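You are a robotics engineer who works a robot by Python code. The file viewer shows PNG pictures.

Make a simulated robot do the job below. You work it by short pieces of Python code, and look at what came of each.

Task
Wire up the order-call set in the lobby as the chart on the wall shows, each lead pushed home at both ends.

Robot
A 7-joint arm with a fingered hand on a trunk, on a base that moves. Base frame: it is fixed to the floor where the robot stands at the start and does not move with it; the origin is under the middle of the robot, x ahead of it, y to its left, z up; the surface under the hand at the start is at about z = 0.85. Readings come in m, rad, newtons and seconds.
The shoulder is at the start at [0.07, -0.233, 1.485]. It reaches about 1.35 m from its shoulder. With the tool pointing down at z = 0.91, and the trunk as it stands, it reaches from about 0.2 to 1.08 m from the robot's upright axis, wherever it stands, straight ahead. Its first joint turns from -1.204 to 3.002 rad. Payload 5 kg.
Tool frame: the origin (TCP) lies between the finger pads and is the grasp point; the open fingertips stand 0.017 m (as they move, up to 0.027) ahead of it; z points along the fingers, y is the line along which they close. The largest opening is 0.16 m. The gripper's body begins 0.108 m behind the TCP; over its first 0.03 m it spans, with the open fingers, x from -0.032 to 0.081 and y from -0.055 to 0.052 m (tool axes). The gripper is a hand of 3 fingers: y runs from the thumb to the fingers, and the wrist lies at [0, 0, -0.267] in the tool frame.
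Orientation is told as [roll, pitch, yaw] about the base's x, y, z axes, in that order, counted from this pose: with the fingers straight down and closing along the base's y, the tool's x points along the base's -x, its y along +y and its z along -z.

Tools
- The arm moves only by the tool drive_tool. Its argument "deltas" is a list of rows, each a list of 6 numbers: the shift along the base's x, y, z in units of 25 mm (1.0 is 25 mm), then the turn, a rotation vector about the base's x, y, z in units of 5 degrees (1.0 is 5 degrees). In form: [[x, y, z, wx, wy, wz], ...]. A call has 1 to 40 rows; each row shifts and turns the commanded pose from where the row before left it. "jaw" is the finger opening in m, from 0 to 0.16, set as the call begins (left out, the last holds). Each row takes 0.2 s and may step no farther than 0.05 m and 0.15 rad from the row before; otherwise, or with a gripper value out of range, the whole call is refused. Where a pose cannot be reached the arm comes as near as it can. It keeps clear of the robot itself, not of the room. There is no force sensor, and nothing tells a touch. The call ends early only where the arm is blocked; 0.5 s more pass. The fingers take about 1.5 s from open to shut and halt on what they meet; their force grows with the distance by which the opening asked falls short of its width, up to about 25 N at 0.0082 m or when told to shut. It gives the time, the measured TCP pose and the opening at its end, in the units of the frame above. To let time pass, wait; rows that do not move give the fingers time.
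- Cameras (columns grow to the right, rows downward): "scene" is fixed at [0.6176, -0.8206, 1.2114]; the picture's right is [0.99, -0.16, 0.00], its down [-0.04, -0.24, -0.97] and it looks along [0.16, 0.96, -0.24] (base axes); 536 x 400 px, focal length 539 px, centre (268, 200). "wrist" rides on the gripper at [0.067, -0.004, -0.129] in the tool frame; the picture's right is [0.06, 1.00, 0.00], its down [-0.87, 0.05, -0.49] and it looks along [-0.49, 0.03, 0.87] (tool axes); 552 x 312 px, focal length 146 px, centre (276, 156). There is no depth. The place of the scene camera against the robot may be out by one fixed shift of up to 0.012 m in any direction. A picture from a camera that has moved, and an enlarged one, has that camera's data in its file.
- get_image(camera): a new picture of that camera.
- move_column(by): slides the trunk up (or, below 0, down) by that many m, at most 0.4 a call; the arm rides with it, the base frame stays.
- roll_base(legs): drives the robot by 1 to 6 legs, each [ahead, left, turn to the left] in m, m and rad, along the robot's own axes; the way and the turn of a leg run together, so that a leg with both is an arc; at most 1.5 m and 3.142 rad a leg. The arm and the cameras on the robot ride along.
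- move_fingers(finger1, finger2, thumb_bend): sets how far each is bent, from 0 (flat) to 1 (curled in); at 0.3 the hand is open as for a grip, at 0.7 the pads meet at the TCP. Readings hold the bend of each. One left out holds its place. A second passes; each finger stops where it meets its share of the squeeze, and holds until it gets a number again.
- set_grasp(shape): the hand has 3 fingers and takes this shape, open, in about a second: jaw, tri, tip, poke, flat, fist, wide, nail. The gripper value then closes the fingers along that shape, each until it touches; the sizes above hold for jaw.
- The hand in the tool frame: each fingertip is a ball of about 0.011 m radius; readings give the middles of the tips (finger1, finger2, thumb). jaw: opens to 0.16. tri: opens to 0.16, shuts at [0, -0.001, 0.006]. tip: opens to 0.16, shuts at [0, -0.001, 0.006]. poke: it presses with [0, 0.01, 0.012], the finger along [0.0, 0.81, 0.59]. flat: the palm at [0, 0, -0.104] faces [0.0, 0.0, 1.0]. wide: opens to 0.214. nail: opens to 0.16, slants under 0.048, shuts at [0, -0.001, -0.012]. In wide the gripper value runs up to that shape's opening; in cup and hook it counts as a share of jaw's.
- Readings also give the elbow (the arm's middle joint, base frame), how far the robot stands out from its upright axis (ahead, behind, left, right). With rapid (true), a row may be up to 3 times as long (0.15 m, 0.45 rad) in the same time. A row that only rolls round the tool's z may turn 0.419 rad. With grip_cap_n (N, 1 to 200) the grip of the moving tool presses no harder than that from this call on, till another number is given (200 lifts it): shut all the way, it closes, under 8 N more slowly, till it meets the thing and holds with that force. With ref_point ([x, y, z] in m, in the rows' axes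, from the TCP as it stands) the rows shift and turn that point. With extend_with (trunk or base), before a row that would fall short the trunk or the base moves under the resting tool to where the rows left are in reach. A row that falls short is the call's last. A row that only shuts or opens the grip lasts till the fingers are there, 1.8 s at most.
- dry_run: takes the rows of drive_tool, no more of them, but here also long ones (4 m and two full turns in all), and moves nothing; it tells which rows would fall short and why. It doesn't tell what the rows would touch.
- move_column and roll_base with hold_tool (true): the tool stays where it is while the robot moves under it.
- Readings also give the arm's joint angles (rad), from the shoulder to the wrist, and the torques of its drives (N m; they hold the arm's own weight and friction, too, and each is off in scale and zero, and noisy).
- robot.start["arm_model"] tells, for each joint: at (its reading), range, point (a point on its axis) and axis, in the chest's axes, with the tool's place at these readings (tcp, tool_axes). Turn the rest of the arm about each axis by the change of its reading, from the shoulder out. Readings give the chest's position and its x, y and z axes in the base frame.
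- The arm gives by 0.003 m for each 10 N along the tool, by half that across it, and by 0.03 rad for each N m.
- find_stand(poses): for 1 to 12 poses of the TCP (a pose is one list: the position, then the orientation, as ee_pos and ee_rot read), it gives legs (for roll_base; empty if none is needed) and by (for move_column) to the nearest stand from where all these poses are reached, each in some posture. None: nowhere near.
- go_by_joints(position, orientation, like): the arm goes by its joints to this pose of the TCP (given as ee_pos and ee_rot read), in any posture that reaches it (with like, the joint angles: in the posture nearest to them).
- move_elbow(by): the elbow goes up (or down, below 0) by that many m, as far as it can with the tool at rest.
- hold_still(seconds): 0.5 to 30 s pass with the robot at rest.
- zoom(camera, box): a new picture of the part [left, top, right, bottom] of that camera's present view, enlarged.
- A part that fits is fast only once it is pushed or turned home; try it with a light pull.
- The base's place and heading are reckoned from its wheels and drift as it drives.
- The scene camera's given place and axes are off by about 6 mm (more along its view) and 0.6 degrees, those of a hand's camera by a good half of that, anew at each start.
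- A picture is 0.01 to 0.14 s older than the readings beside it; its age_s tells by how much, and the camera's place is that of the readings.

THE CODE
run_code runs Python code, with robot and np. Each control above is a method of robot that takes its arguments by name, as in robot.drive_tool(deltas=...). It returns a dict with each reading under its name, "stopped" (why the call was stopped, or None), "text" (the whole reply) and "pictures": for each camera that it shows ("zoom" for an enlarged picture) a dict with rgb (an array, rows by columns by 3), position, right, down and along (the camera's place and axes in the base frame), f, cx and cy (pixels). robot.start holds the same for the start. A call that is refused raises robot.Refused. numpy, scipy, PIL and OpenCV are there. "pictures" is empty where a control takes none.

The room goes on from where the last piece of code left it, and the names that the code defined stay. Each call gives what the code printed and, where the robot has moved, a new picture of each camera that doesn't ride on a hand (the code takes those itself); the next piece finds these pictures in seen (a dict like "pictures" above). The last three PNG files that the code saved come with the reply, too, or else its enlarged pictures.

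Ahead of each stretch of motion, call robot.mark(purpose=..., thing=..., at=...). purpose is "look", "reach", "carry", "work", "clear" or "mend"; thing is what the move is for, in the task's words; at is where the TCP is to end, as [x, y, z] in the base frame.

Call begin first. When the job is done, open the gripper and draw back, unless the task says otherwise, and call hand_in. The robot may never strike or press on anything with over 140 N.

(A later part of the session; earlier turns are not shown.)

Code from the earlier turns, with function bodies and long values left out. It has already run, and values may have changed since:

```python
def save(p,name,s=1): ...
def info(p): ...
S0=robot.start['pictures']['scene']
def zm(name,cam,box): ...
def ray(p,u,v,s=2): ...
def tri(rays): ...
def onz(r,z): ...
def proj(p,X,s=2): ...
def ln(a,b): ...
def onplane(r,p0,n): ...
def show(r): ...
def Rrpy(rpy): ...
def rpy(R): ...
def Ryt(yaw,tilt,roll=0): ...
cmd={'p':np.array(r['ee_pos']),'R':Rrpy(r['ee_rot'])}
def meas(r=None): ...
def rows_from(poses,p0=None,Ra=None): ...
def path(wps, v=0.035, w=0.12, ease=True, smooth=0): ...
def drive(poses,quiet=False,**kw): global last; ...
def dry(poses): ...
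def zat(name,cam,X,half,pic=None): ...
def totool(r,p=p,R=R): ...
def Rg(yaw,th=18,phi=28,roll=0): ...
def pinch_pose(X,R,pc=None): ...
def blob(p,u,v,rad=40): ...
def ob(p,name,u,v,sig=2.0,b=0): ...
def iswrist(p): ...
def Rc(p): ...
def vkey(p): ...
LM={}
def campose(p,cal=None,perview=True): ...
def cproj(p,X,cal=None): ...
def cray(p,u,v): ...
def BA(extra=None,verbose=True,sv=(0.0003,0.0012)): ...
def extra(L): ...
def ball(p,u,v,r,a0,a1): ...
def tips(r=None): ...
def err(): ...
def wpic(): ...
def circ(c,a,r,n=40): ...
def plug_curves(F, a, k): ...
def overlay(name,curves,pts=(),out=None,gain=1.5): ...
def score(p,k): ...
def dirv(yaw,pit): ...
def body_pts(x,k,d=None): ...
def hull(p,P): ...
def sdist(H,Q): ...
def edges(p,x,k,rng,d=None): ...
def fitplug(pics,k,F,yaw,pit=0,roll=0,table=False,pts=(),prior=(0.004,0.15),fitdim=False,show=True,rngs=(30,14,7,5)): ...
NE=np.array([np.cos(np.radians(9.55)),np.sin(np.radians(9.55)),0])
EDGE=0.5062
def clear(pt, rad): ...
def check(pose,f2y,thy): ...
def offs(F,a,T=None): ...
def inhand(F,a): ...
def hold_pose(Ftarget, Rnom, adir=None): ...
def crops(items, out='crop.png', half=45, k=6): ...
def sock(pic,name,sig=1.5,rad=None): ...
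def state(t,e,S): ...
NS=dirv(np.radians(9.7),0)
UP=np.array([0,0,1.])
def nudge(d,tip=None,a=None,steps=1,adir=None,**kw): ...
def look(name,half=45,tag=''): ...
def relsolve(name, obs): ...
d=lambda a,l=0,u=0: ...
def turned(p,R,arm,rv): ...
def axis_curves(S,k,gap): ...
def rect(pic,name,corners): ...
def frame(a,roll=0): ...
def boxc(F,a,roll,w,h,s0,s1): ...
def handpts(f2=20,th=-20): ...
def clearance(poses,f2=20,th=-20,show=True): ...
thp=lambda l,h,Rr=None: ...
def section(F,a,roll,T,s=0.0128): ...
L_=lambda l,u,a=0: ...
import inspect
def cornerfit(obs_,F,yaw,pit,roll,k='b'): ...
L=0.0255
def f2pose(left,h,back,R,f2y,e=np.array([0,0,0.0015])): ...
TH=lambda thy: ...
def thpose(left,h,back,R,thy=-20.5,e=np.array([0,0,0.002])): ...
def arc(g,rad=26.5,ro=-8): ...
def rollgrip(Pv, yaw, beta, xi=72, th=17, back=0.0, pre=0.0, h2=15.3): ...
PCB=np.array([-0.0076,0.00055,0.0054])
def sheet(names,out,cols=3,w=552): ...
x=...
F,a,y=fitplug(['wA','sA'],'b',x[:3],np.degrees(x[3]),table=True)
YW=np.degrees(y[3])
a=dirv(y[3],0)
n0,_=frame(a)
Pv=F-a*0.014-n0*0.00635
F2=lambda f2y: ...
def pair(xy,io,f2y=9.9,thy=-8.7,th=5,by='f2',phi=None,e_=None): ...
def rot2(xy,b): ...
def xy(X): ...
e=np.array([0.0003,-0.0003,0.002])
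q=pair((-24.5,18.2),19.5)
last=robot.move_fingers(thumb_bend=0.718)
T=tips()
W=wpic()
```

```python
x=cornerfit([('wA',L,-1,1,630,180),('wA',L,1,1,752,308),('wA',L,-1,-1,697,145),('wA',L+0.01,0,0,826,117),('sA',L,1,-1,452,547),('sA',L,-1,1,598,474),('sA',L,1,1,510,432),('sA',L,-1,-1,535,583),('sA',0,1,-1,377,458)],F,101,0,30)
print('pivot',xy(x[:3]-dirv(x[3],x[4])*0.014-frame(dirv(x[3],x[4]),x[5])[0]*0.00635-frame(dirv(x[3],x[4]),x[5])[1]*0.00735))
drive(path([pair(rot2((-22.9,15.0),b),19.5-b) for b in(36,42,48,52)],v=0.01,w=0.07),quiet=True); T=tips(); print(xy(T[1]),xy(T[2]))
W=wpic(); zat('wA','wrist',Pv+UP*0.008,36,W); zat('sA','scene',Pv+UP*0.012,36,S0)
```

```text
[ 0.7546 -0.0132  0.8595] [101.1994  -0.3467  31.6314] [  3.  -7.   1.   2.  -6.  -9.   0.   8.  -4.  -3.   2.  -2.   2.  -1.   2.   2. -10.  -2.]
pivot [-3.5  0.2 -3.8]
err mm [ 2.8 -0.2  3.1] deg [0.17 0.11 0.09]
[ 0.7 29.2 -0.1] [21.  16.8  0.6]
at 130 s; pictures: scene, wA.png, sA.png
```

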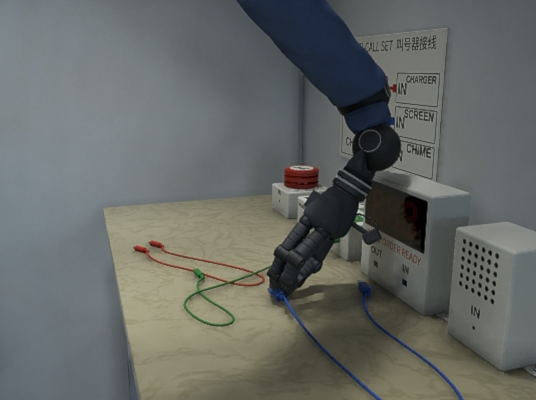

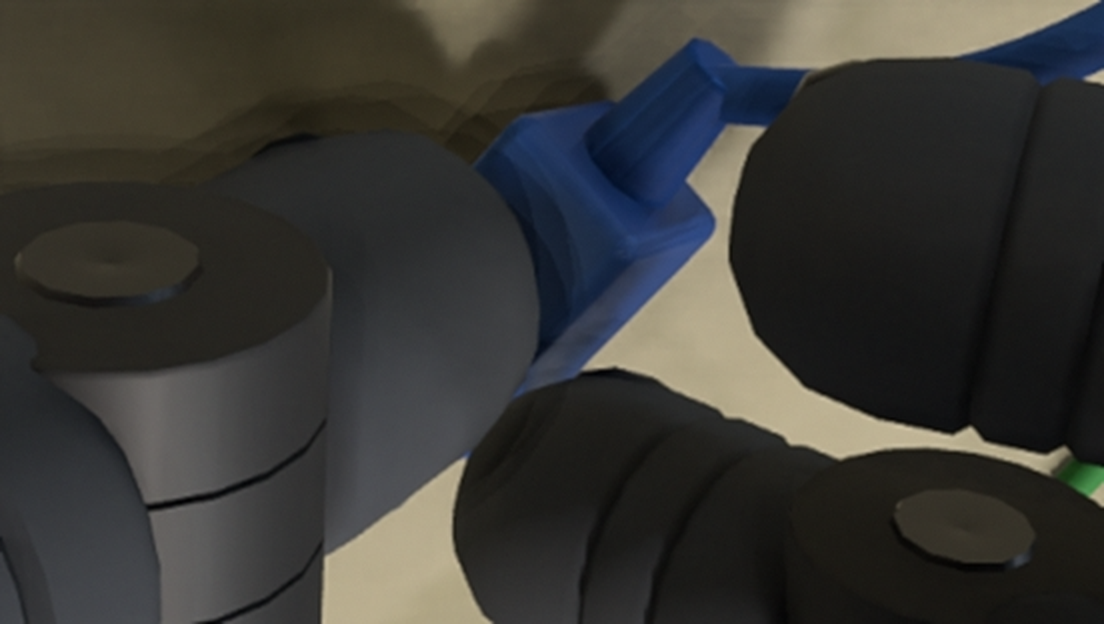

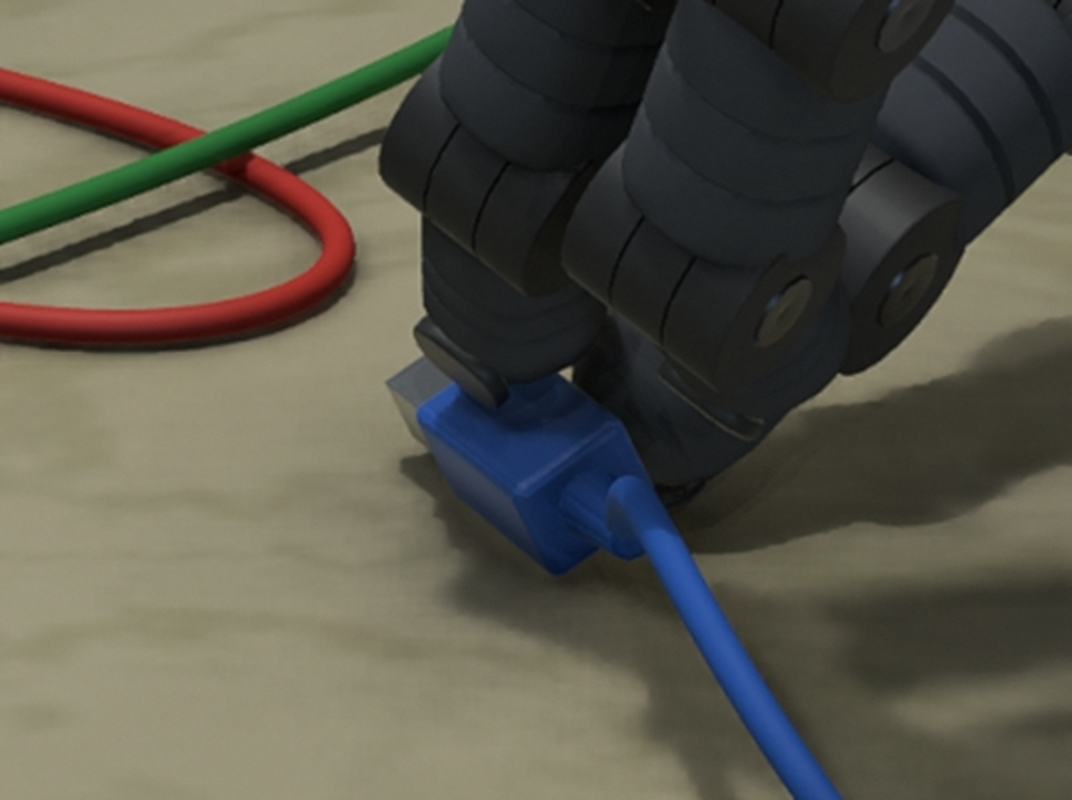

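```python
def sect(x,T):
    a_=dirv(x[3],x[4]); n,u=frame(a_,x[5]); c=x[:3]-a_*0.014
    cs=[c+n*i*0.00635+u*j*0.00735 for i,j in((-1,-1),(-1,1),(1,1),(1,-1))]
    print('BR,TR,TL,BL',[xy(k)[:2].tolist() for k in cs],'f2',xy(T[1]),'th',xy(T[2]))
    for nm,t,r_ in(('f2',T[1],10.5),('th',T[2],11.6)):
        v=np.array([(t-c)@n,(t-c)@u])*1000; dd=np.maximum(np.abs(v)-[6.35,7.35],0); print(nm,'in plug frame (left,up)',np.round(v,1),'behind front',round((x[:3]-t)@a_*1000,1),'gap',round(np.linalg.norm(dd)-r_,1))
x=cornerfit([('wA',L,-1,1,520,116),('wA',L,1,1,628,252),('wA',L,1,-1,713,221),('wA',L+0.01,0,0,715,62),('sA',L,1,-1,518,493),('sA',L,1,1,617,420),('sA',L,-1,-1,557,574),('sA',0,1,-1,419,411)],F,101,0,58)
sect(x,T); a_=dirv(x[3],x[4])
for n in('wA','sA'): overlay(n,boxc(x[:3],a_,x[5],0.0127,0.0147,0,-L)+boxc(x[:3],a_,x[5],0.008,0.012,0,0.013),[(T[1],0.0105),(T[2],0.0116)])
```

```text
[ 0.7608 -0.0104  0.8586] [105.841    1.1439  64.0381] [-4.  1.  3. -1.  4.  5. -1. 10.  1.  6.  7.  7.  5.  8.  0. -2.]
BR,TR,TL,BL [[-1.2, -0.4], [12.0, 6.0], [6.5, 17.4], [-6.7, 11.0]] f2 [ 0.7 29.2 -0.1] th [21.  16.8  0.6]
f2 in plug frame (left,up) [19.4  7.4] behind front 11.3 gap 2.5
th in plug frame (left,up) [-0.7 20.2] behind front 12.3 gap 1.3
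at 130 s; pictures: wA_o.png, sA_o.png
```

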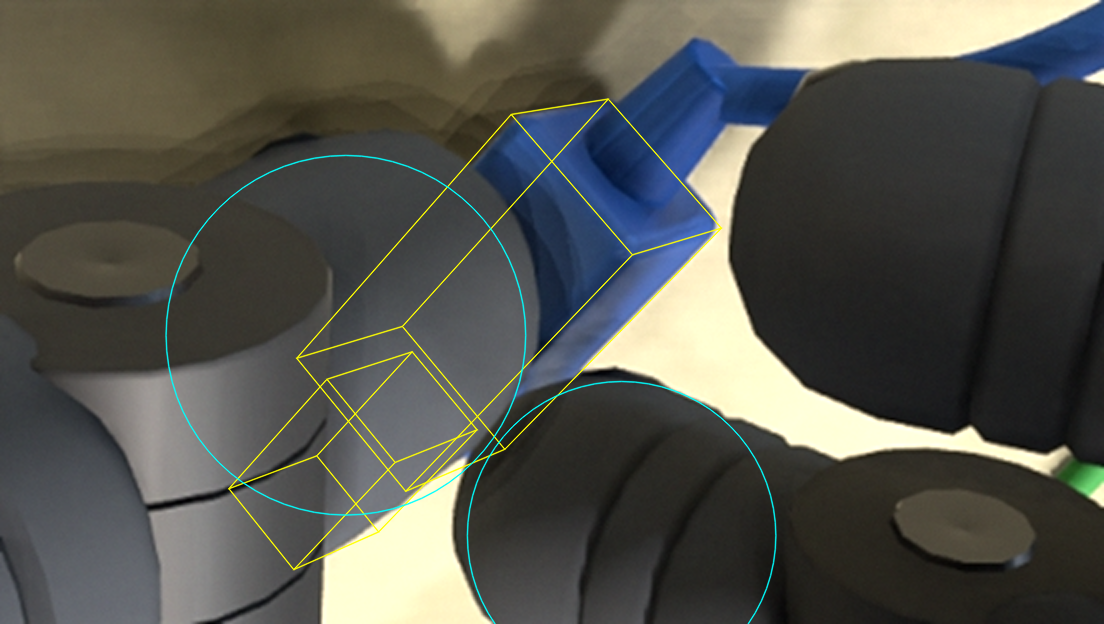

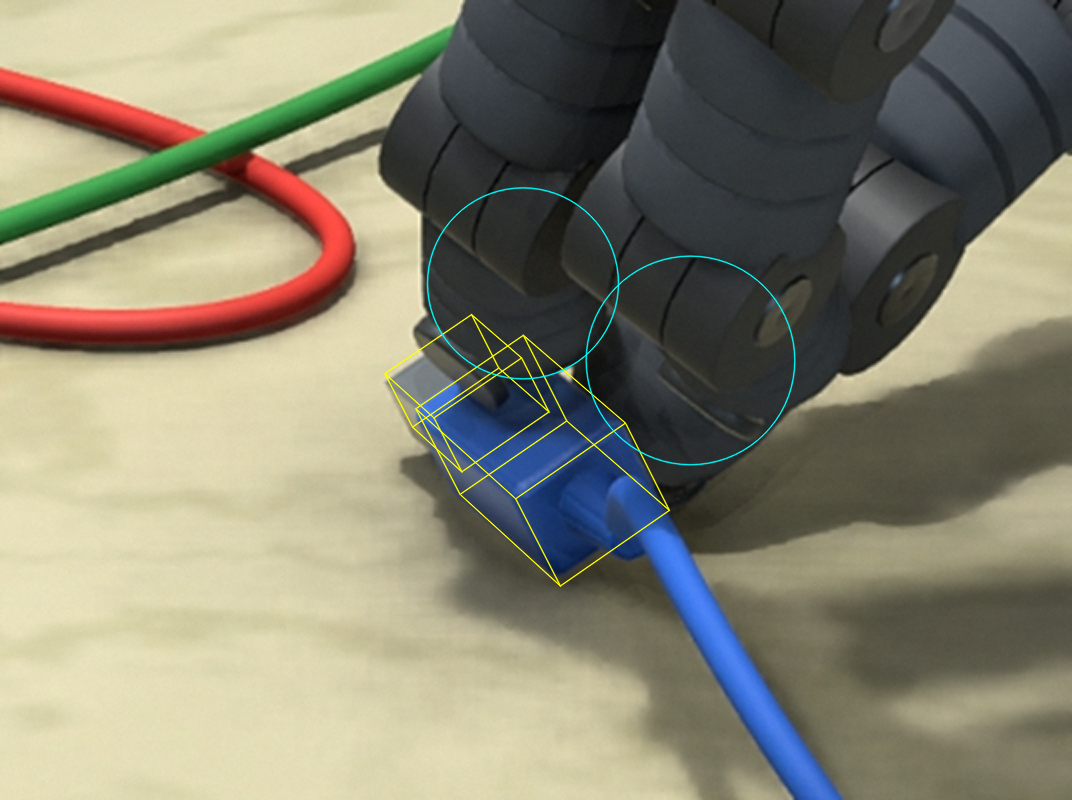

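```python
q1=(cmd['p']-n0*0.008+UP*0.001,cmd['R'])
Cf=Pv-n0*0.0065
q2=pair((20,27),-16,by='th')
q3=pinch_pose(Cf+UP*0.036-e,Rg(YW+2,12,27,1),PCB)
robot.mark(purpose='reach',thing='blue lead plug',at=q3[0].tolist())
drive(path([q1,q2,q3],v=0.005,w=0.1,smooth=0.5),quiet=True)
last=robot.move_fingers(finger2=0.65,thumb_bend=0.652); print(last['fingertips'],last['bend'])
T=tips(); W=wpic(); zat('wA','wrist',Cf+UP*0.008,40,W); zat('sA','scene',Cf+UP*0.012,36,S0)
```

```text
err mm [ 0.1 -0.9  0.8] deg [0.26 0.19 0.12]
[[0.0148, 0.0235, -0.0122], [-0.0153, 0.0194, 0.006], [-0.0008, -0.0206, 0.0057]] [0.69, 0.65, 0.65]
at 134 s; pictures: scene, wA.png, sA.png
```

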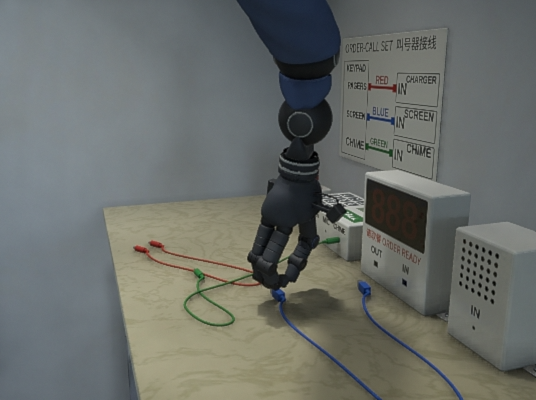

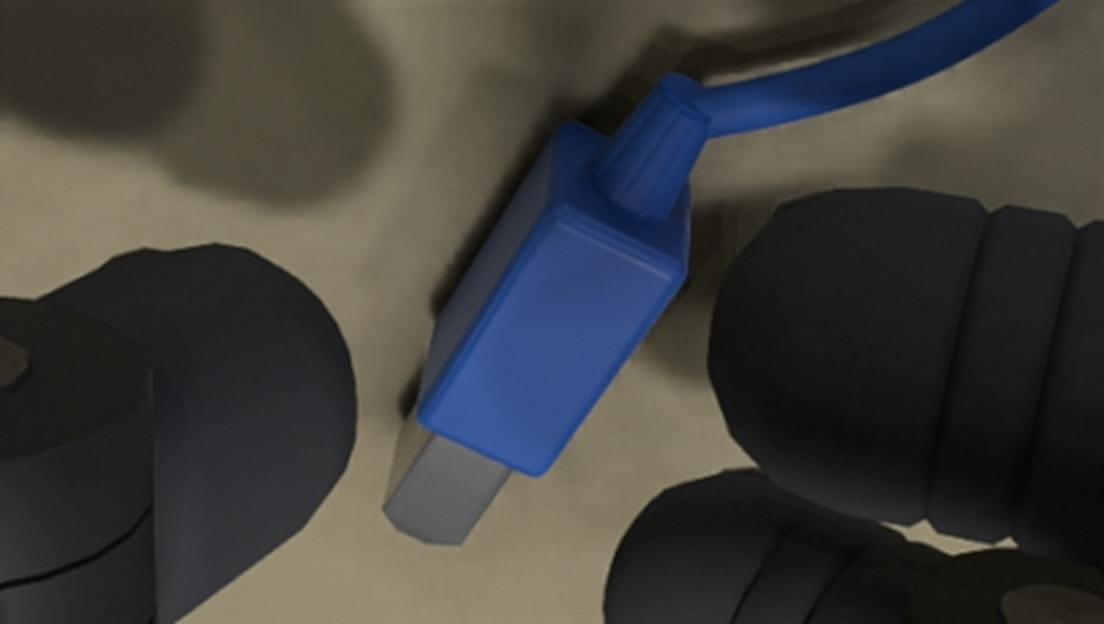

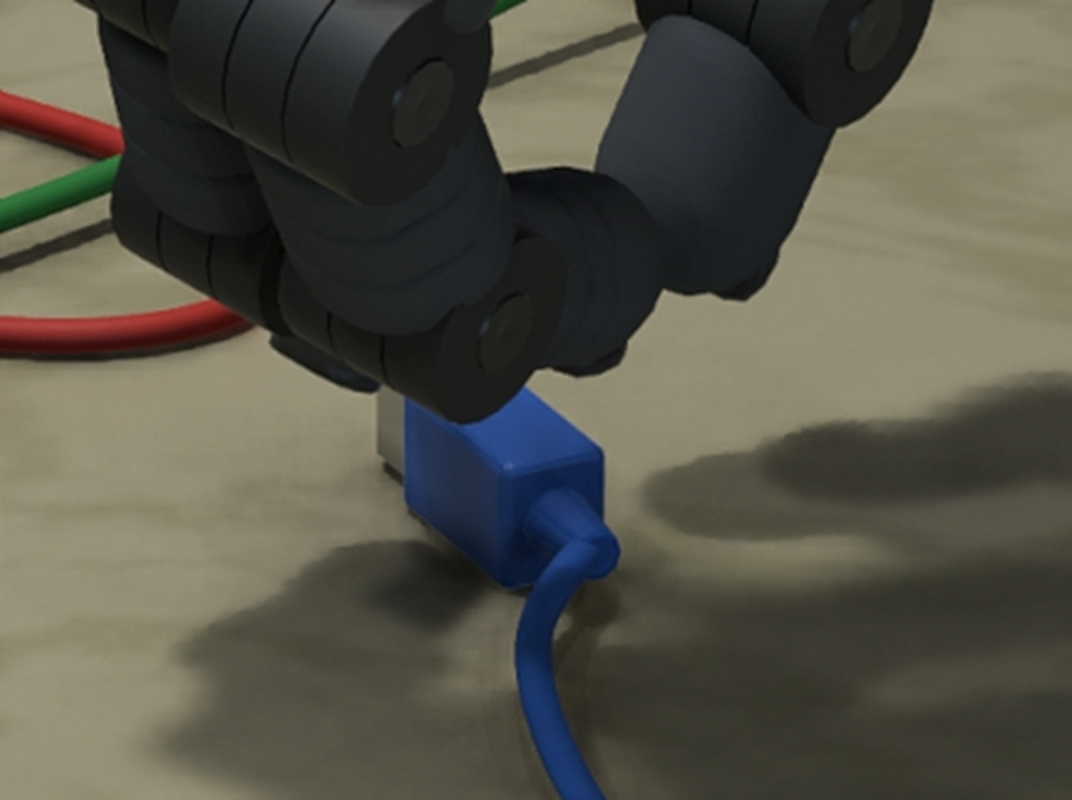

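```python
x=cornerfit([('wA',L,-1,1,558,207),('wA',L,1,1,686,275),('wA',L,-1,-1,562,123),('wA',0,1,1,540,476),('wA',0,-1,1,418,417),('sA',L,1,-1,503,587),('sA',L,-1,1,602,449),('sA',L,1,1,503,467)],F,103,0,0)
F,a,y=fitplug(['wA','sA'],'b',x[:3],np.degrees(x[3]),table=True,show=False); section(F,a,y[5],T)
xb1=y[:6].copy()
zat('sB','scene',T.mean(0),26,S0)
import time
```

```text
[ 0.7624 -0.0101  0.8562] [106.49    -1.8872  -0.4224] [-4.  2.  1.  1.  7. -8. -1.  4. -3.  6.  2.  4. -0. -1. -0.  2.]
F [ 0.7626 -0.0102  0.8571] yaw/pit/roll [106.07   0.18  -0.29] dims [25.5 12.7 14.7] n [166, 90] rms px [0.53, 0.9]
corners (left of centre, height) [[6.3, -0.1], [6.4, 14.6], [-6.3, 14.7], [-6.4, -0.0]] thumb [-24.0, 34.9] f2 [18.4, 34.4] behind front [12.8  9.4]
at 134 s; pictures: sB.png
```

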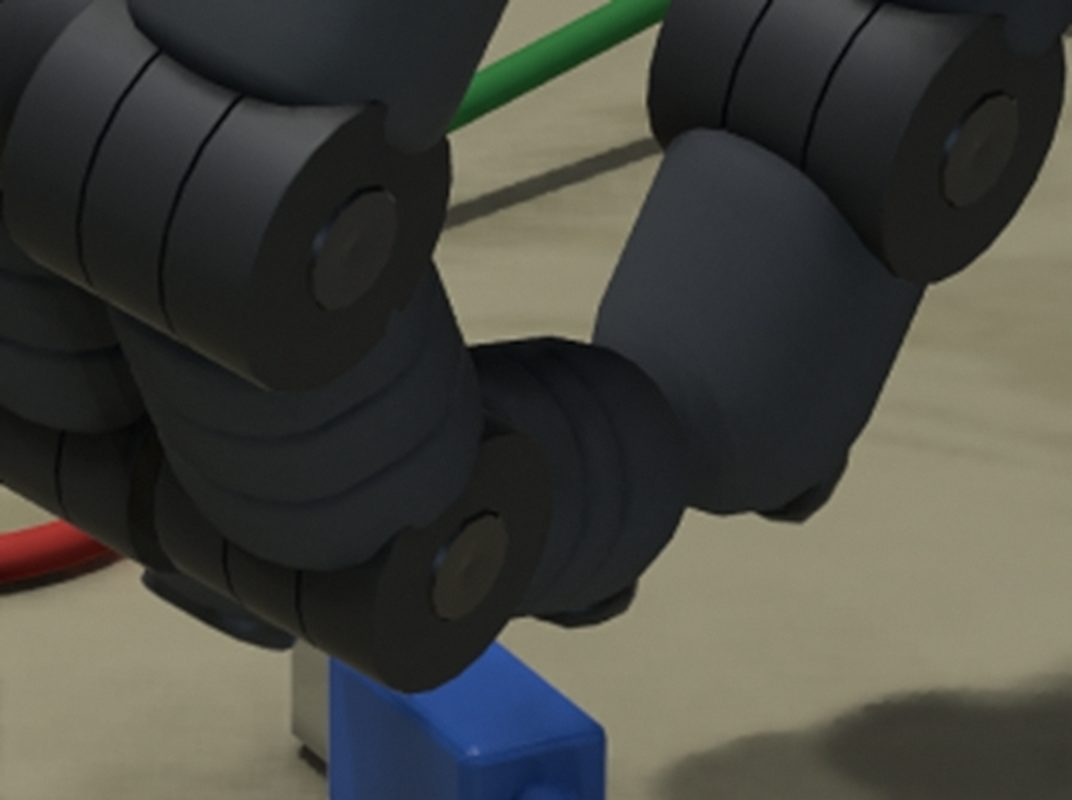

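```python
def hand2d(th,phi,rho,f2y,thy,nw,ny):
    # all arrays (N,); returns points relative to the tool origin in (right, up) mm: list of (x,z,r,finger)
    t,f,r=np.radians(th),np.radians(phi),np.radians(rho)
    def P(x,y,z):
        fw=-np.cos(f)*x-np.sin(f)*y; lf=-np.sin(f)*x+np.cos(f)*y; u=fw*np.sin(t)-z*np.cos(t); rt=-lf
        return rt*np.cos(r)+u*np.sin(r),-rt*np.sin(r)+u*np.cos(r)
    o=0*f2y
    pts=[P(o-14.7,f2y,o+5.7),P(o,thy,o+5.2)]
    for s in(-1,-0.33,0.33,1): pts.append(P(-14.7+s*nw,f2y+ny,o+19.5))
    pts.append(P(-14.7+nw,f2y+ny+3,o+16.7))
    for s in(-1,1): pts.append(P(s*nw,thy-7,o+18.3))
    X=np.array([p[0] for p in pts]);Zz=np.array([p[1] for p in pts])
    ey=np.array(P(o,o+1,o)); ez=np.array(P(o,o,o+1))
    return X,Zz,ey,ez
RAD=np.array([10.5,11.6,.7,.7,.7,.7,.7,.7,.7])[:,None]; OWN=np.array([0,1,0,0,0,0,0,1,1]); KC=np.array([5.5,5.5,10,10,10,10,10,10,10])[:,None]
def sim(WP,par,steps=160,rec=False):
    # WP (K,7,N): tool origin x,z, th, phi, rho, f2y, thy
    N=WP.shape[2]; c=np.array([par['x0']-6.35,np.full(N,7.35)]); b=np.zeros(N); v=np.zeros((2,N)); w=np.zeros(N)
    h=np.zeros((2,N)); hv=np.zeros((2,N)); fd=np.zeros((2,N)); S=np.zeros((9,N)); St=np.zeros((4,N)); M=60.;I=M*70
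    mu=np.vstack([par['mf'],par['mf']]+[par['mn']]*7); cx=np.array([6.35,6.35,-6.35,-6.35])[:,None]; cz=np.array([-7.35,7.35,7.35,-7.35])[:,None]
    out=[]; prev=None; Fmax=np.zeros(N)
    for k in range(len(WP)-1):
        ns=steps[k] if hasattr(steps,'__len__') else steps
        for i in range(ns+40):
            if i<=ns and (i%4==0 or i==ns):
                def geo(fr):
                    q=WP[k]+(WP[k+1]-WP[k])*min(fr,1); X,Zz,ey,ez=hand2d(q[2],q[3],q[4],q[5]+par['d2'],q[6]+par['d1'],par['nw'],par['ny']); Zz=Zz+np.where(OWN[:,None]==0,par['z2'],par['z1'])
                    return X+q[0],Zz+q[1],ey,ez
                X0,Z0,ey,ez=geo(i/ns); X1,Z1,_,_=geo((i+4)/ns); i0=i
            fr=min(i-i0,4)/4 if i<ns else 0
            PX=X0+(X1-X0)*fr+h[0]+fd[OWN]*ey[0]; PZ=Z0+(Z1-Z0)*fr+h[1]+fd[OWN]*ey[1]
            if prev is None: prev=(PX,PZ)
            VX,VZ=PX-prev[0],PZ-prev[1]; prev=(PX,PZ)
            cb,sb=np.cos(b),np.sin(b); dx,dz=PX-c[0],PZ-c[1]
            lx,lz=dx*cb-dz*sb,dx*sb+dz*cb
            qx,qz=np.clip(lx,-6.35,6.35),np.clip(lz,-7.35,7.35); nx,nz=lx-qx,lz-qz; dist=np.hypot(nx,nz)
            ins=dist<1e-9; ax,az=6.35-np.abs(lx),7.35-np.abs(lz); ux=ax<az
            nx=np.where(ins,np.sign(lx)*ux,nx/(dist+1e-12)); nz=np.where(ins,np.sign(lz)*(~ux),nz/(dist+1e-12)); dist=np.where(ins,-np.minimum(ax,az),dist)
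            Nf=np.maximum(RAD-dist,0)*KC
            wx,wz=nx*cb+nz*sb,-nx*sb+nz*cb; rx,rz=qx*cb+qz*sb,-qx*sb+qz*cb
            # ball spin is taken into account through the hand's roll rate
            om=np.radians(WP[k+1][4]-WP[k][4])/ns*(i<ns); ar=np.maximum(dist,0)
            vt=(VX-om*ar*wz-(v[0]+w*rz))*wz-(VZ+om*ar*wx-(v[1]-w*rx))*wx
            lim=mu*Nf/8; S=np.clip(S+vt,-lim,lim); Ft=S*8
            fx,fz=-Nf*wx+Ft*wz,-Nf*wz-Ft*wx
            tx,tz=cx*cb+cz*sb,-cx*sb+cz*cb; Nt=np.maximum(-(c[1]+tz),0)*20; lim=par['mt']*Nt/15; St=np.clip(St+v[0]+w*tz,-lim,lim); gx=-St*15
            Fx=fx.sum(0)+gx.sum(0)+par['fl']; Fz=fz.sum(0)+Nt.sum(0)-0.08; Mo=(fx*rz-fz*rx).sum(0)+(gx*tz-Nt*tx).sum(0)-par['k']*b
            v=v*0.93+np.array([Fx,Fz])/M; w=w*0.93+Mo/I; c=c+v; b=b+w
            tb=np.maximum(RAD-PZ,0)*15; hx,hz=-fx,-fz+tb
            en=np.hypot(*ez); al=(h*ez).sum(0)/en**2
            hv=hv*0.7+(np.array([hx.sum(0),hz.sum(0)])-6.0*h+2.8*al*ez)/M; h=h+hv
            g=hx*ey[0]+hz*ey[1]; fd=fd+(np.array([g[OWN==0].sum(0),g[OWN==1].sum(0)])-7*fd)*0.02
            Fmax=np.maximum(Fmax,np.hypot(hx.sum(0),hz.sum(0)))
        out.append(dict(b=np.degrees(b),c=c.copy(),PX=PX,PZ=PZ,Nf=Nf,Fmax=Fmax.copy()))
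    return out
rng=np.random.default_rng(0)
def params(N,s=1.0):
    U=lambda a,b:rng.uniform(a,b,N); G=lambda q:rng.normal(0,q*s,N)
    return dict(x0=G(0.5),mf=U(0.3,0.7),mt=U(0.25,0.55),mn=U(0.2,0.6),k=U(0.6,2.0),fl=U(-0.02,0.04),d2=G(0.5),d1=G(0.5),z2=G(0.4),z1=G(0.4),nw=U(5.5,7.5),ny=U(-1,0.7),ex=G(0.6),ez=G(0.6))
def wp(by,x,z,th,phi,rho,f2y,thy):
    X,Zz,_,_=hand2d(*[np.array([float(q)]) for q in(th,phi,rho,f2y,thy,6,0)]); i=0 if by=='f' else 1
    return np.array([x-X[i,0],z-Zz[i,0],th,phi,rho,f2y,thy],float)
def run(seq,N=150,s=1.0,steps=160,verbose=True):
    par=params(N,s); WP=np.repeat(np.array(seq)[:,:,None],N,2)
    WP[:,0]+=par['ex']+rng.normal(0,0.4*s,(len(seq),N)); WP[:,1]+=par['ez']+rng.normal(0,0.4*s,(len(seq),N))
    o=sim(WP,par,steps)
    if verbose:
        for k,r in enumerate(o):
            m=lambda q:np.round(np.median(q),1)
            print(k+1,'beta',np.round(np.percentile(r['b'],[5,25,50,95])),'cx',m(r['c'][0]),'f2',m(r['PX'][0]),m(r['PZ'][0]),'th',m(r['PX'][1]),m(r['PZ'][1]),'N ball/thumb/nail',m(r['Nf'][0]),m(r['Nf'][1]),m(r['Nf'][2:7].sum(0)),'F',m(r['Fmax']))
    return o,par
t0=time.time()
seq=[wp('f',-24.5,18.2,5,38,-19.5,9.9,-8.7)]+[wp('f',*rot2((-22.9,15),b),5,38,b-19.5,9.9,-8.7) for b in(0,15,30,42,52)]
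seq+=[seq[-1]+[8,1,0,0,0,0,0]]
o,par=run(seq); print(time.time()-t0)
```

```text
1 beta [1. 2. 4. 6.] cx -5.7 f2 -23.2 16.7 th -1.0 25.1 N ball/thumb/nail 0.0 5.4 0.0 F 5.8
2 beta [15. 17. 18. 22.] cx -3.7 f2 -18.2 22.2 th 5.5 24.6 N ball/thumb/nail 0.0 5.7 0.0 F 6.4
3 beta [30. 33. 36. 47.] cx -1.6 f2 -11.9 25.9 th 11.6 22.1 N ball/thumb/nail 0.0 4.9 0.0 F 6.5
4 beta [45. 50. 54. 61.] cx -1.0 f2 -6.7 27.3 th 15.4 18.7 N ball/thumb/nail 0.0 2.0 1.0 F 6.6
5 beta [48. 53. 56. 63.] cx -0.4 f2 -1.9 28.7 th 18.1 16.5 N ball/thumb/nail 0.0 0.0 0.0 F 7.0
6 beta [64. 72. 76. 86.] cx 3.5 f2 5.9 29.0 th 26.0 16.7 N ball/thumb/nail 0.0 0.0 0.1 F 7.0
0.7932696342468262
at 134 s; pictures: none, as the robot has not moved
```

```python
src=inspect.getsource(sim).replace('ns+40','ns+150').replace("-0.08;","-0.16;").replace("par['k']*b","2*par['k']*b").replace("+par['fl']","+2*par['fl']")
exec(src)
def stageA(th,phi,bm,f2y=9.9,thy=-8.7,io=19.5,x2=-22.9,z2=15.):
    return [wp('f',x2-1.6,z2+3.2,th,phi,-io,f2y,thy)]+[wp('f',*rot2((x2,z2),b),th,phi,b-io,f2y,thy) for b in np.linspace(0,bm,4)]
for th in(5,-20):
    print('pitch',th)
    seq=stageA(th,35,45)
    seq+=[wp('t',18,19,th,35,12,9.9,-8.7),wp('t',17,21,th,35,0,9.9,-8.7),wp('t',13,22.3,th,35,-10,9.9,-8.7),wp('t',10,22.3,th,35,-17,9.9,-8.7)]
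    o,par=run(seq,steps=400)
```

```text
pitch 5
1 beta [1. 2. 4. 7.] cx -5.7 f2 -23.3 16.8 th -1.0 25.1 N ball/thumb/nail 0.0 5.7 0.0 F 5.9
2 beta [15. 17. 19. 22.] cx -3.6 f2 -18.2 22.3 th 5.5 24.5 N ball/thumb/nail 0.0 5.3 0.0 F 6.3
3 beta [30. 34. 36. 46.] cx -1.7 f2 -12.0 26.0 th 11.6 22.1 N ball/thumb/nail 0.0 4.3 0.0 F 6.6
4 beta [49. 53. 56. 65.] cx -0.7 f2 -5.3 27.4 th 16.3 17.5 N ball/thumb/nail 0.0 1.2 0.5 F 6.6
5 beta [39. 42. 48. 80.] cx 2.4 f2 -5.5 26.0 th 18.0 21.3 N ball/thumb/nail 0.0 0.4 6.9 F 8.6
6 beta [27. 30. 35. 87.] cx 4.0 f2 -6.9 23.4 th 17.0 23.7 N ball/thumb/nail 0.0 2.0 5.4 F 10.2
7 beta [17. 19. 23. 79.] cx 2.6 f2 -11.1 20.4 th 12.4 24.9 N ball/thumb/nail 0.0 3.3 3.6 F 10.3
8 beta [ 6. 10. 12. 75.] cx 2.4 f2 -13.3 17.4 th 9.6 24.9 N ball/thumb/nail 0.0 5.9 1.5 F 10.9
pitch -20
1 beta [1. 1. 2. 5.] cx -5.8 f2 -23.3 16.5 th -1.3 25.2 N ball/thumb/nail 0.0 5.0 0.0 F 5.5
2 beta [14. 16. 18. 21.] cx -3.7 f2 -18.3 21.9 th 5.3 24.7 N ball/thumb/nail 0.0 5.1 0.0 F 5.8
3 beta [29. 32. 35. 51.] cx -1.8 f2 -12.0 25.7 th 11.4 22.4 N ball/thumb/nail 0.0 4.0 0.0 F 6.2
4 beta [49. 53. 55. 66.] cx -1.2 f2 -5.6 26.8 th 16.2 17.4 N ball/thumb/nail 0.1 0.1 0.0 F 6.2
5 beta [59. 65. 69. 80.] cx 0.9 f2 -5.6 25.0 th 18.1 20.8 N ball/thumb/nail 0.0 0.0 6.3 F 7.0
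6 beta [56. 67. 71. 86.] cx 1.4 f2 -7.5 24.1 th 16.7 24.9 N ball/thumb/nail 0.0 0.0 13.0 F 13.3
7 beta [21. 26. 53. 75.] cx 1.4 f2 -11.1 21.3 th 12.4 26.4 N ball/thumb/nail 0.0 0.0 13.3 F 17.3
8 beta [11. 15. 18. 59.] cx 1.7 f2 -13.2 16.8 th 9.6 24.7 N ball/thumb/nail 1.6 6.5 0.3 F 18.2
at 134 s; pictures: none, as the robot has not moved
```

```python
AE=np.cross(UP,NE)   # along the edge, to the left
def edgept(yv,inside=0.0,z=0.8498):
    x_=(EDGE+inside-NE[1]*yv)/NE[0]; return np.array([x_,yv,z])
YE=np.degrees(np.arctan2(AE[1],AE[0])); print(YE)
def diag(Cb,yaw,chi,xi,th,f2y,phi=None):
    # Cb: middle of the plug's bottom; finger2 touches the lower left edge at chi, thumb the upper right edge at xi
    a=dirv(np.radians(yaw),0); n,_=frame(a); c,x_=np.radians([chi,xi])
    f=np.array([-6.35-10.5*np.cos(c),-10.5*np.sin(c)]); t=np.array([6.35+11.6*np.cos(x_),14.7+11.6*np.sin(x_)]); s=np.linalg.norm(t-f); io=np.degrees(np.arctan2(*(t-f)[::-1]))
    dy=np.sqrt(s*s-14.7**2); phi=phi or 23; R=Rg(yaw,th,phi,-io)
    return (Cb-n*f[0]/1000+UP*f[1]/1000-R@F2(f2y),R),io,f2y-dy
for th in(8,14):
  for chi,xi in((38,45),(43,47),(49,49)):
    q,io,thy=diag(edgept(-0.17,0.00135),YE,chi,xi,th,17); print(th,chi,xi,'io',round(io,1),'thy',round(thy,1),check(q,17,thy))
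q,io,thy=diag(edgept(-0.17,0.00135),YE,43,47,14,17)
dry([pinch_pose(edgept(-0.17,0.00135,0.866),Rg(YE,14,25,0),PCB),q])
for nm in('SCREEN','scrIN'):
  for th in(8,14,18):
    R=Rg(9.7,th,23,44); qq=pinch_pose(LM[nm]-NS*(0.015+0.005),R,np.array([-0.0074,0,0.0055])); print(nm,th,end=' '); clearance([qq],16,-17)
  dry([q,pinch_pose(edgept(-0.15,0.05,0.9),Rg(80,14,23,-20),PCB),qq])
print([ (j['range']) for j in robot.start['arm_model']['joints']] if 'joints' in robot.start['arm_model'] else robot.start['arm_model'])
```

```text
99.55
8 38 45 io 45.2 thy -21.7 {'f1': 9.3, 'f1nA': 8.2, 'f1nB': 4.3, 'f2': 2.5, 'f2nA': 0.7, 'f2nB': 5.1, 'th': 12.0, 'thnA': 19.9, 'thnB': 17.7}
8 43 47 io 47.0 thy -21.8 {'f1': 8.9, 'f1nA': 7.8, 'f1nB': 3.9, 'f2': 1.9, 'f2nA': -0.2, 'f2nB': 4.2, 'th': 12.3, 'thnA': 20.7, 'thnB': 18.3}
8 49 49 io 49.1 thy -21.8 {'f1': 8.3, 'f1nA': 7.3, 'f1nB': 3.3, 'f2': 1.1, 'f2nA': -1.3, 'f2nB': 3.0, 'th': 12.5, 'thnA': 21.5, 'thnB': 19.0}
14 38 45 io 45.2 thy -21.7 {'f1': 6.3, 'f1nA': 6.5, 'f1nB': 1.3, 'f2': 2.6, 'f2nA': 0.5, 'f2nB': 5.7, 'th': 12.1, 'thnA': 20.0, 'thnB': 18.6}
14 43 47 io 47.0 thy -21.8 {'f1': 5.9, 'f1nA': 6.1, 'f1nB': 0.9, 'f2': 2.0, 'f2nA': -0.3, 'f2nB': 4.8, 'th': 12.4, 'thnA': 20.8, 'thnB': 19.2}
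14 49 49 io 49.1 thy -21.8 {'f1': 5.3, 'f1nA': 5.5, 'f1nB': 0.4, 'f2': 1.1, 'f2nA': -1.5, 'f2nB': 3.6, 'th': 12.6, 'thnA': 21.6, 'thnB': 19.8}
every row is in reach
fingertips at the last pose, as now bent (base frame): [[0.532, -0.205, 0.856], [0.528, -0.173, 0.842], [0.556, -0.167, 0.875]]
SCREEN 8 {'screen': (33.7, 'wrist', 0), 'keypad': (-4.0, 'th2', 0), 'top': (10.8, 'th1', 0)}
SCREEN 14 {'keypad': (2.3, 'th2', 0), 'top': (10.8, 'th1', 0)}
SCREEN 18 {'keypad': (6.5, 'th2', 0), 'top': (10.8, 'th1', 0)}
every row is in reach
fingertips at the last pose, as now bent (base frame): [[0.847, 0.275, 0.901], [0.877, 0.293, 0.902], [0.884, 0.261, 0.872]]
scrIN 8 {'screen': (-0.5, 'th2', 0), 'chime': (0.0, 'palm', 0), 'top': (10.7, 'th1', 0)}
scrIN 14 {'screen': (3.8, 'th2', 0), 'chime': (0.5, 'palm', 0), 'top': (10.7, 'th1', 0)}
scrIN 18 {'screen': (6.6, 'th2', 0), 'chime': (8.4, 'palm', 0), 'top': (10.7, 'th1', 0)}
every row is in reach
fingertips at the last pose, as now bent (base frame): [[0.909, -0.077, 0.901], [0.939, -0.06, 0.901], [0.946, -0.092, 0.872]]
{'at': [1.96611, -0.08604, -1.88129, 1.664, -1.19136, 0.35709, 1.7572], 'range': [[-1.15192, 2.96706], [-0.40143, 2.56563], [-2.56563, 2.56563], [0.03491, 2.51327], [-1.46608, 1.46608], [-2.00713, 2.00713], [-3.00197, 3.00197]], 'point': [[0.063, -0.1443, 0.0009], [0.063, -0.2323, 0.001], [0.2176, -0.2178, 0.0664], [0.5799, -0.1481, 0.2071], [0.5967, 0.2556, 0.0726], [0.6298, 0.2616, -0.0154], [0.6303, 0.2615, -0.0704]], 'axis': [[0.0, -1.0, 0.0006], [0.3895, -0.0006, -0.921], [0.9176, 0.0862, 0.388], [-0.3951, 0.305, 0.8665], [0.9177, 0.1742, 0.3571], [-0.1854, 0.9827, -0.0029], [0.0084, -0.0014, -1.0]], 'slides': [False, False, False, False, False, False, False], 'tcp': [0.632, 0.2612, -0.2821], 'tool_axes': [[-1.0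, -0.0001, -0.0084], [-0.0001, 1.0, -0.0014], [0.0084, -0.0014, -1.0]]}
at 134 s; pictures: scene
```

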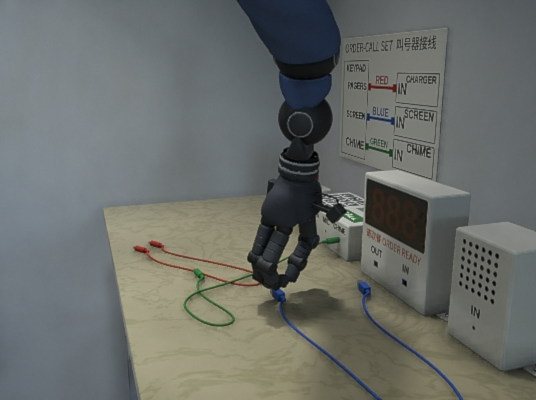

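```python
F=xb1[:3]; a=dirv(xb1[3],0); n0,_=frame(a); C=F-a*0.0145; C[2]=0.8498
e=np.array([0.0002,-0.0005,0.0016])
R=Rg(106,15,28,2.5); q=pinch_pose(C+UP*0.0157-e,R,PCB); print(check((q[0]+e,R),20,-20.5))
robot.mark(purpose='reach',thing='blue lead plug',at=q[0].tolist())
drive(path([q],v=0.008,w=0.08),quiet=True)
last=robot.move_fingers(finger2=0.70,thumb_bend=0.705); print(last['fingertips'],last['bend'])
T=tips(); section(F,a,0,T)
w=[(cmd['p']+UP*0.012,cmd['R']),
   pinch_pose([0.72,-0.075,0.897],Rg(102,15,28,2.5),PCB),
   pinch_pose([0.63,-0.19,0.895],Rg(88,15,28,2.5),PCB),
   pinch_pose([0.578,-0.255,0.884],Rg(82,15,28,2.5),PCB),
   pinch_pose(edgept(-0.215,0.010,0.876),Rg(92,15,28,2.5),PCB),
   pinch_pose(edgept(-0.165,0.004,0.872),Rg(YE,15,28,2.5),PCB)]
robot.mark(purpose='carry',thing='blue lead plug to the counter edge',at=w[-1][0].tolist())
ps=path(w,v=0.018,w=0.08,smooth=0.9); print(len(ps)); dry(ps)
drive(ps,quiet=True)
T=tips(); Cn=T[1:].mean(0); W=wpic(); zat('wA','wrist',Cn-UP*0.008,36,W); zat('sA','scene',Cn-UP*0.008,40,S0); save(W,'wrist_now.png',2)
```

```text
{'f1': 14.0, 'f1nA': 13.6, 'f1nB': 10.6, 'f2': 4.5, 'f2nA': -0.4, 'f2nB': 2.6, 'th': 4.5, 'thnA': 1.9, 'thnB': 4.9}
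err mm [-1.3 -0.   2.7] deg [-0.16 -0.03  0.15]
[[0.0148, 0.0235, -0.0122], [-0.0153, 0.0128, 0.0075], [-0.0001, -0.0132, 0.005]] [0.69, 0.68, 0.7]
corners (left of centre, height) [[6.4, -0.0], [6.4, 14.7], [-6.4, 14.7], [-6.4, -0.0]] thumb [-14.7, 16.7] f2 [15.5, 15.9] behind front [12.  13.8]
26
every row is in reach
fingertips at the last pose, as now bent (base frame): [[0.542, -0.2, 0.883], [0.53, -0.166, 0.872], [0.56, -0.163, 0.874]]
err mm [-1.3 -0.6  3. ] deg [ 0.04  0.01 -0.25]
at 142 s; pictures: scene, wA.png, sA.png, wrist_now.png
```

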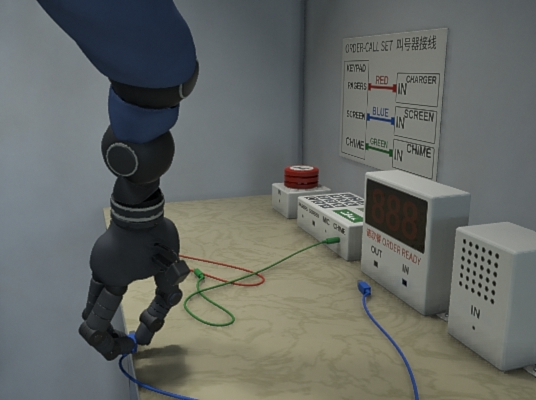

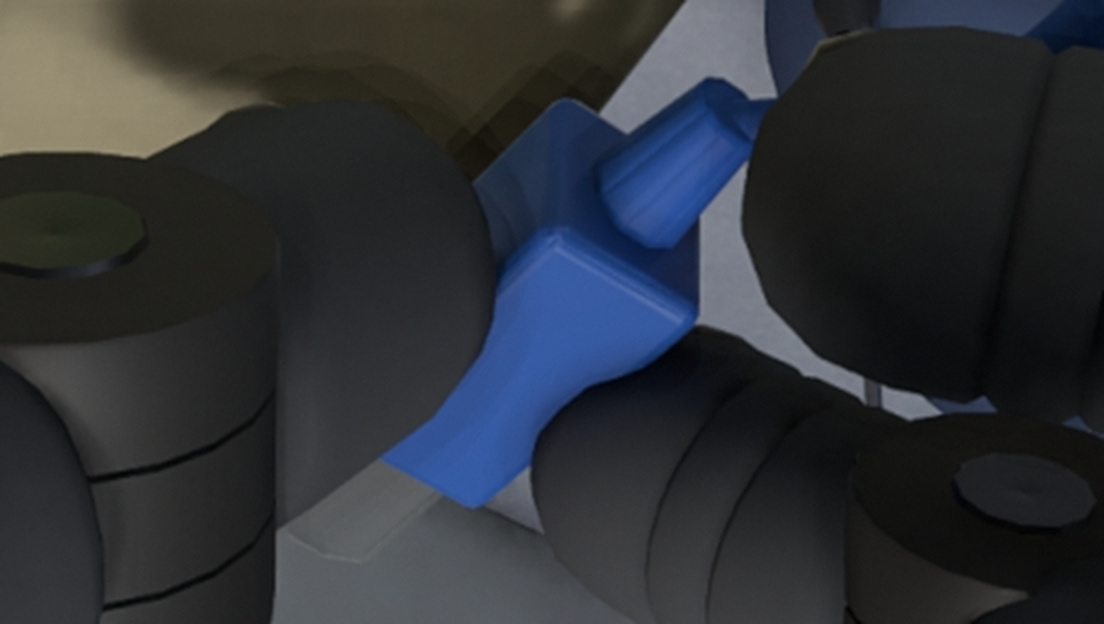

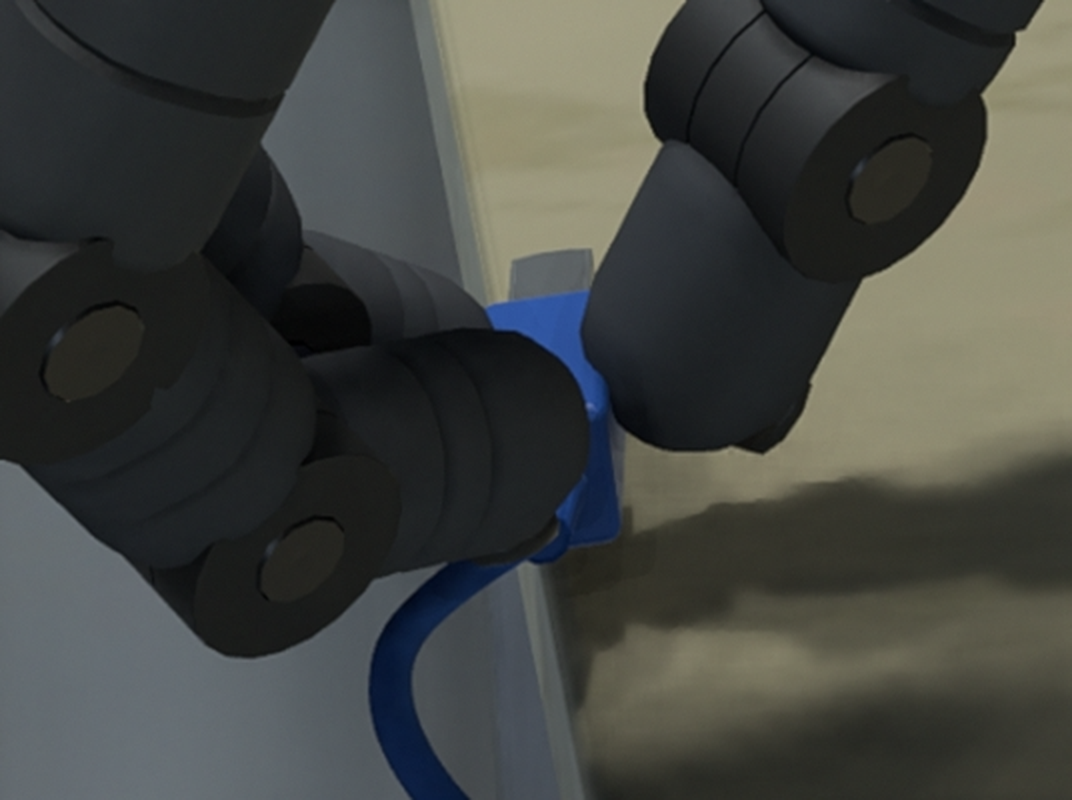

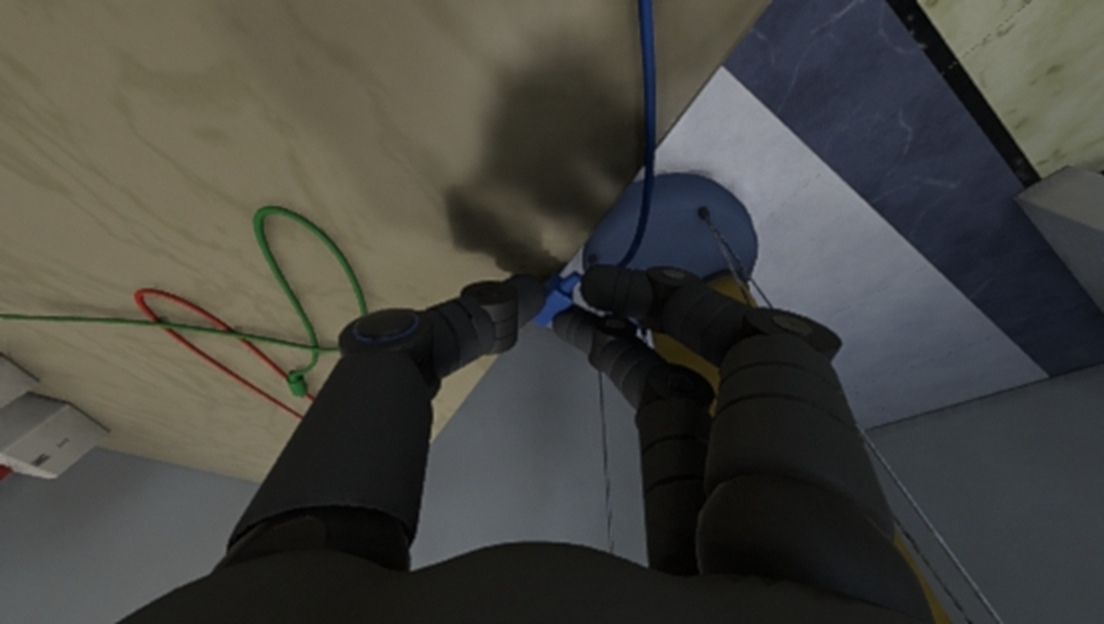

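```python
x=cornerfit([('wA',L,-1,1,558,228),('wA',L,1,1,697,318),('wA',L,-1,-1,566,100),('wA',0,1,1,476,507),('wA',0,-1,1,383,459),('wA',L+0.01,0,0,733,112),('sA',L,-1,-1,617,541),('sA',L,-1,1,600,408),('sA',0,1,1,487,306)],Cn+np.array([0,0.013,-0.008]),95,0,0)
a=dirv(x[3],x[4]); section(x[:3],a,x[5],T)
ed=np.array([edgept(v,0,0.85) for v in np.linspace(-0.25,-0.08,30)])
for n in('wA','sA'): overlay(n,boxc(x[:3],a,x[5],0.0127,0.0147,0,-L)+boxc(x[:3],a,x[5],0.008,0.012,0,0.013)+[ed],[(T[1],0.0105),(T[2],0.0116)])
Cc=x[:3]-a*0.0128; print('centre inside edge',(Cc@NE-EDGE)*1000,'z',Cc[2])
for nm,u,v in[('wA',684,0),('wA',600,110),('sA',428,0),('sA',480,300),('sA',585,790)]: X=onz(cray(nm,u,v),0.85); print(nm,np.round(X,4),round((X@NE-EDGE)*1000,1))
```

```text
[ 0.5419 -0.1533  0.8661] [94.9481 -0.2171 -3.6791] [  0.   5.  11.  -1.   1.  -5.  15.  10. -34. -11.  -3.  -2.   1.  -1.  -1.   1. -15.   3.]
corners (left of centre, height) [[5.9, 8.6], [6.8, 23.3], [-5.9, 24.1], [-6.8, 9.4]] thumb [-16.0, 24.8] f2 [14.3, 23.5] behind front [13.4 11.8]
centre inside edge 1.690900378680027 z 0.8661738823890136
wA [ 0.546  -0.1842  0.85  ] 1.7
wA [ 0.544  -0.1729  0.85  ] 1.5
sA [ 0.518  -0.0318  0.85  ] -0.6
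sA [ 0.5306 -0.1074  0.85  ] -0.8
sA [ 0.549  -0.2072  0.85  ] 0.9
at 142 s; pictures: wA_o.png, sA_o.png
```

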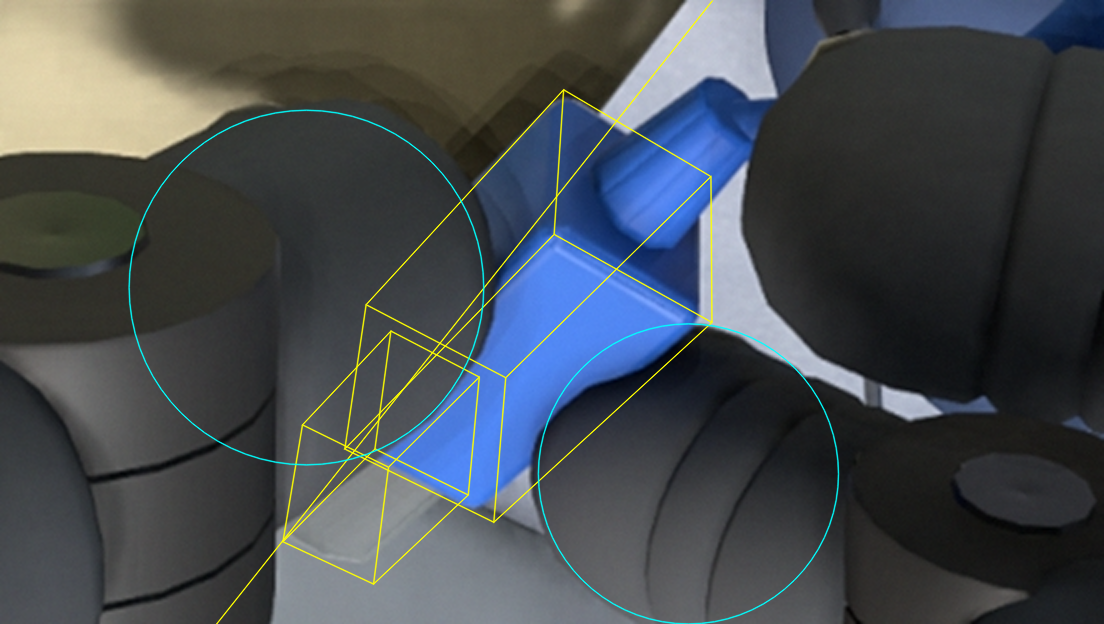

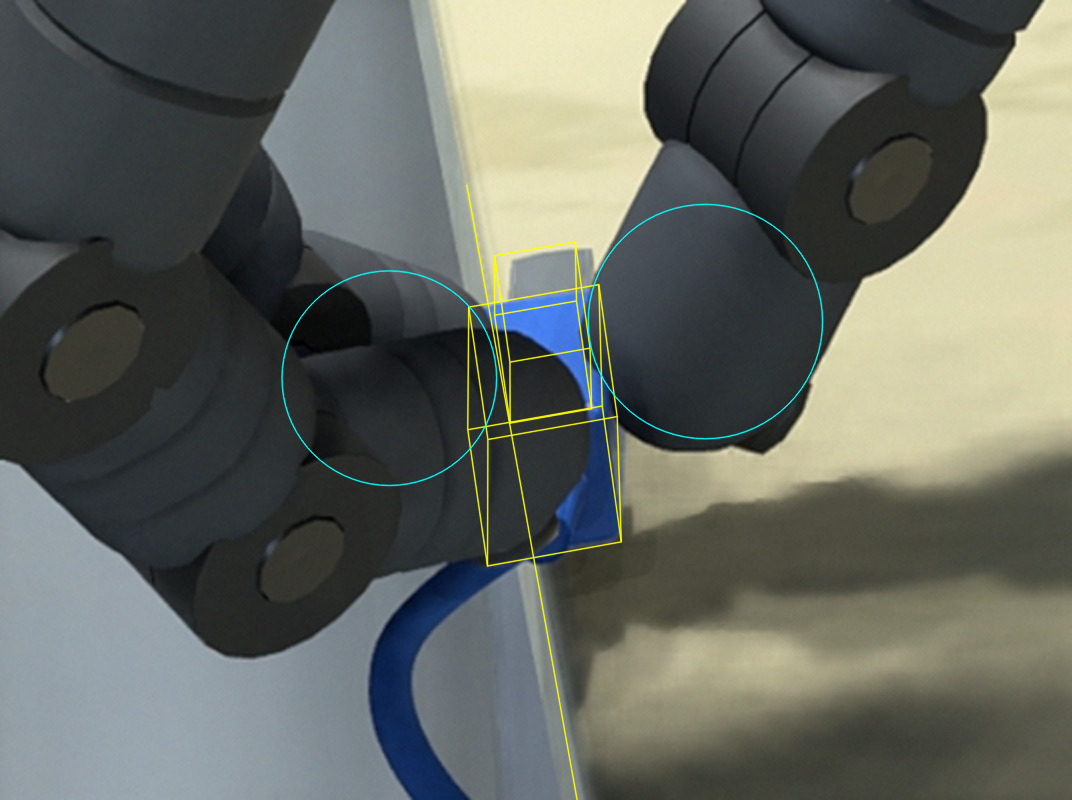

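```python
x=cornerfit([('wA',L,-1,1,558,228),('wA',L,1,1,697,318),('wA',L,-1,-1,566,100),('wA',0,1,1,476,507),('wA',L+0.01,0,0,733,112),('sA',L,-1,-1,617,541),('sA',L,-1,1,600,408),('sA',0,1,1,487,306)],Cn+np.array([0,0.013,-0.008]),95,0,0)
a=dirv(x[3],x[4]); section(x[:3],a,x[5],T); Cc=x[:3]-a*0.0128; print('centre inside edge',(Cc@NE-EDGE)*1000,'z',Cc[2])
zm('wE','wrist',[300,0,400,56.5]); zm('wF','wrist',[200,165,300,221.5])
```

```text
[ 0.543  -0.153   0.8659] [92.5763 -0.3932 -3.2143] [-2.  2.  4.  2.  1. -8. -3.  5. -2.  2.  1.  1.  1.  3. -2.  1.]
corners (left of centre, height) [[5.9, 8.5], [6.8, 23.2], [-5.9, 23.9], [-6.8, 9.2]] thumb [-15.3, 24.8] f2 [14.9, 23.5] behind front [14.3 11.4]
centre inside edge 2.3468462353355424 z 0.8659946342980389
at 142 s; pictures: wE.png, wF.png
```

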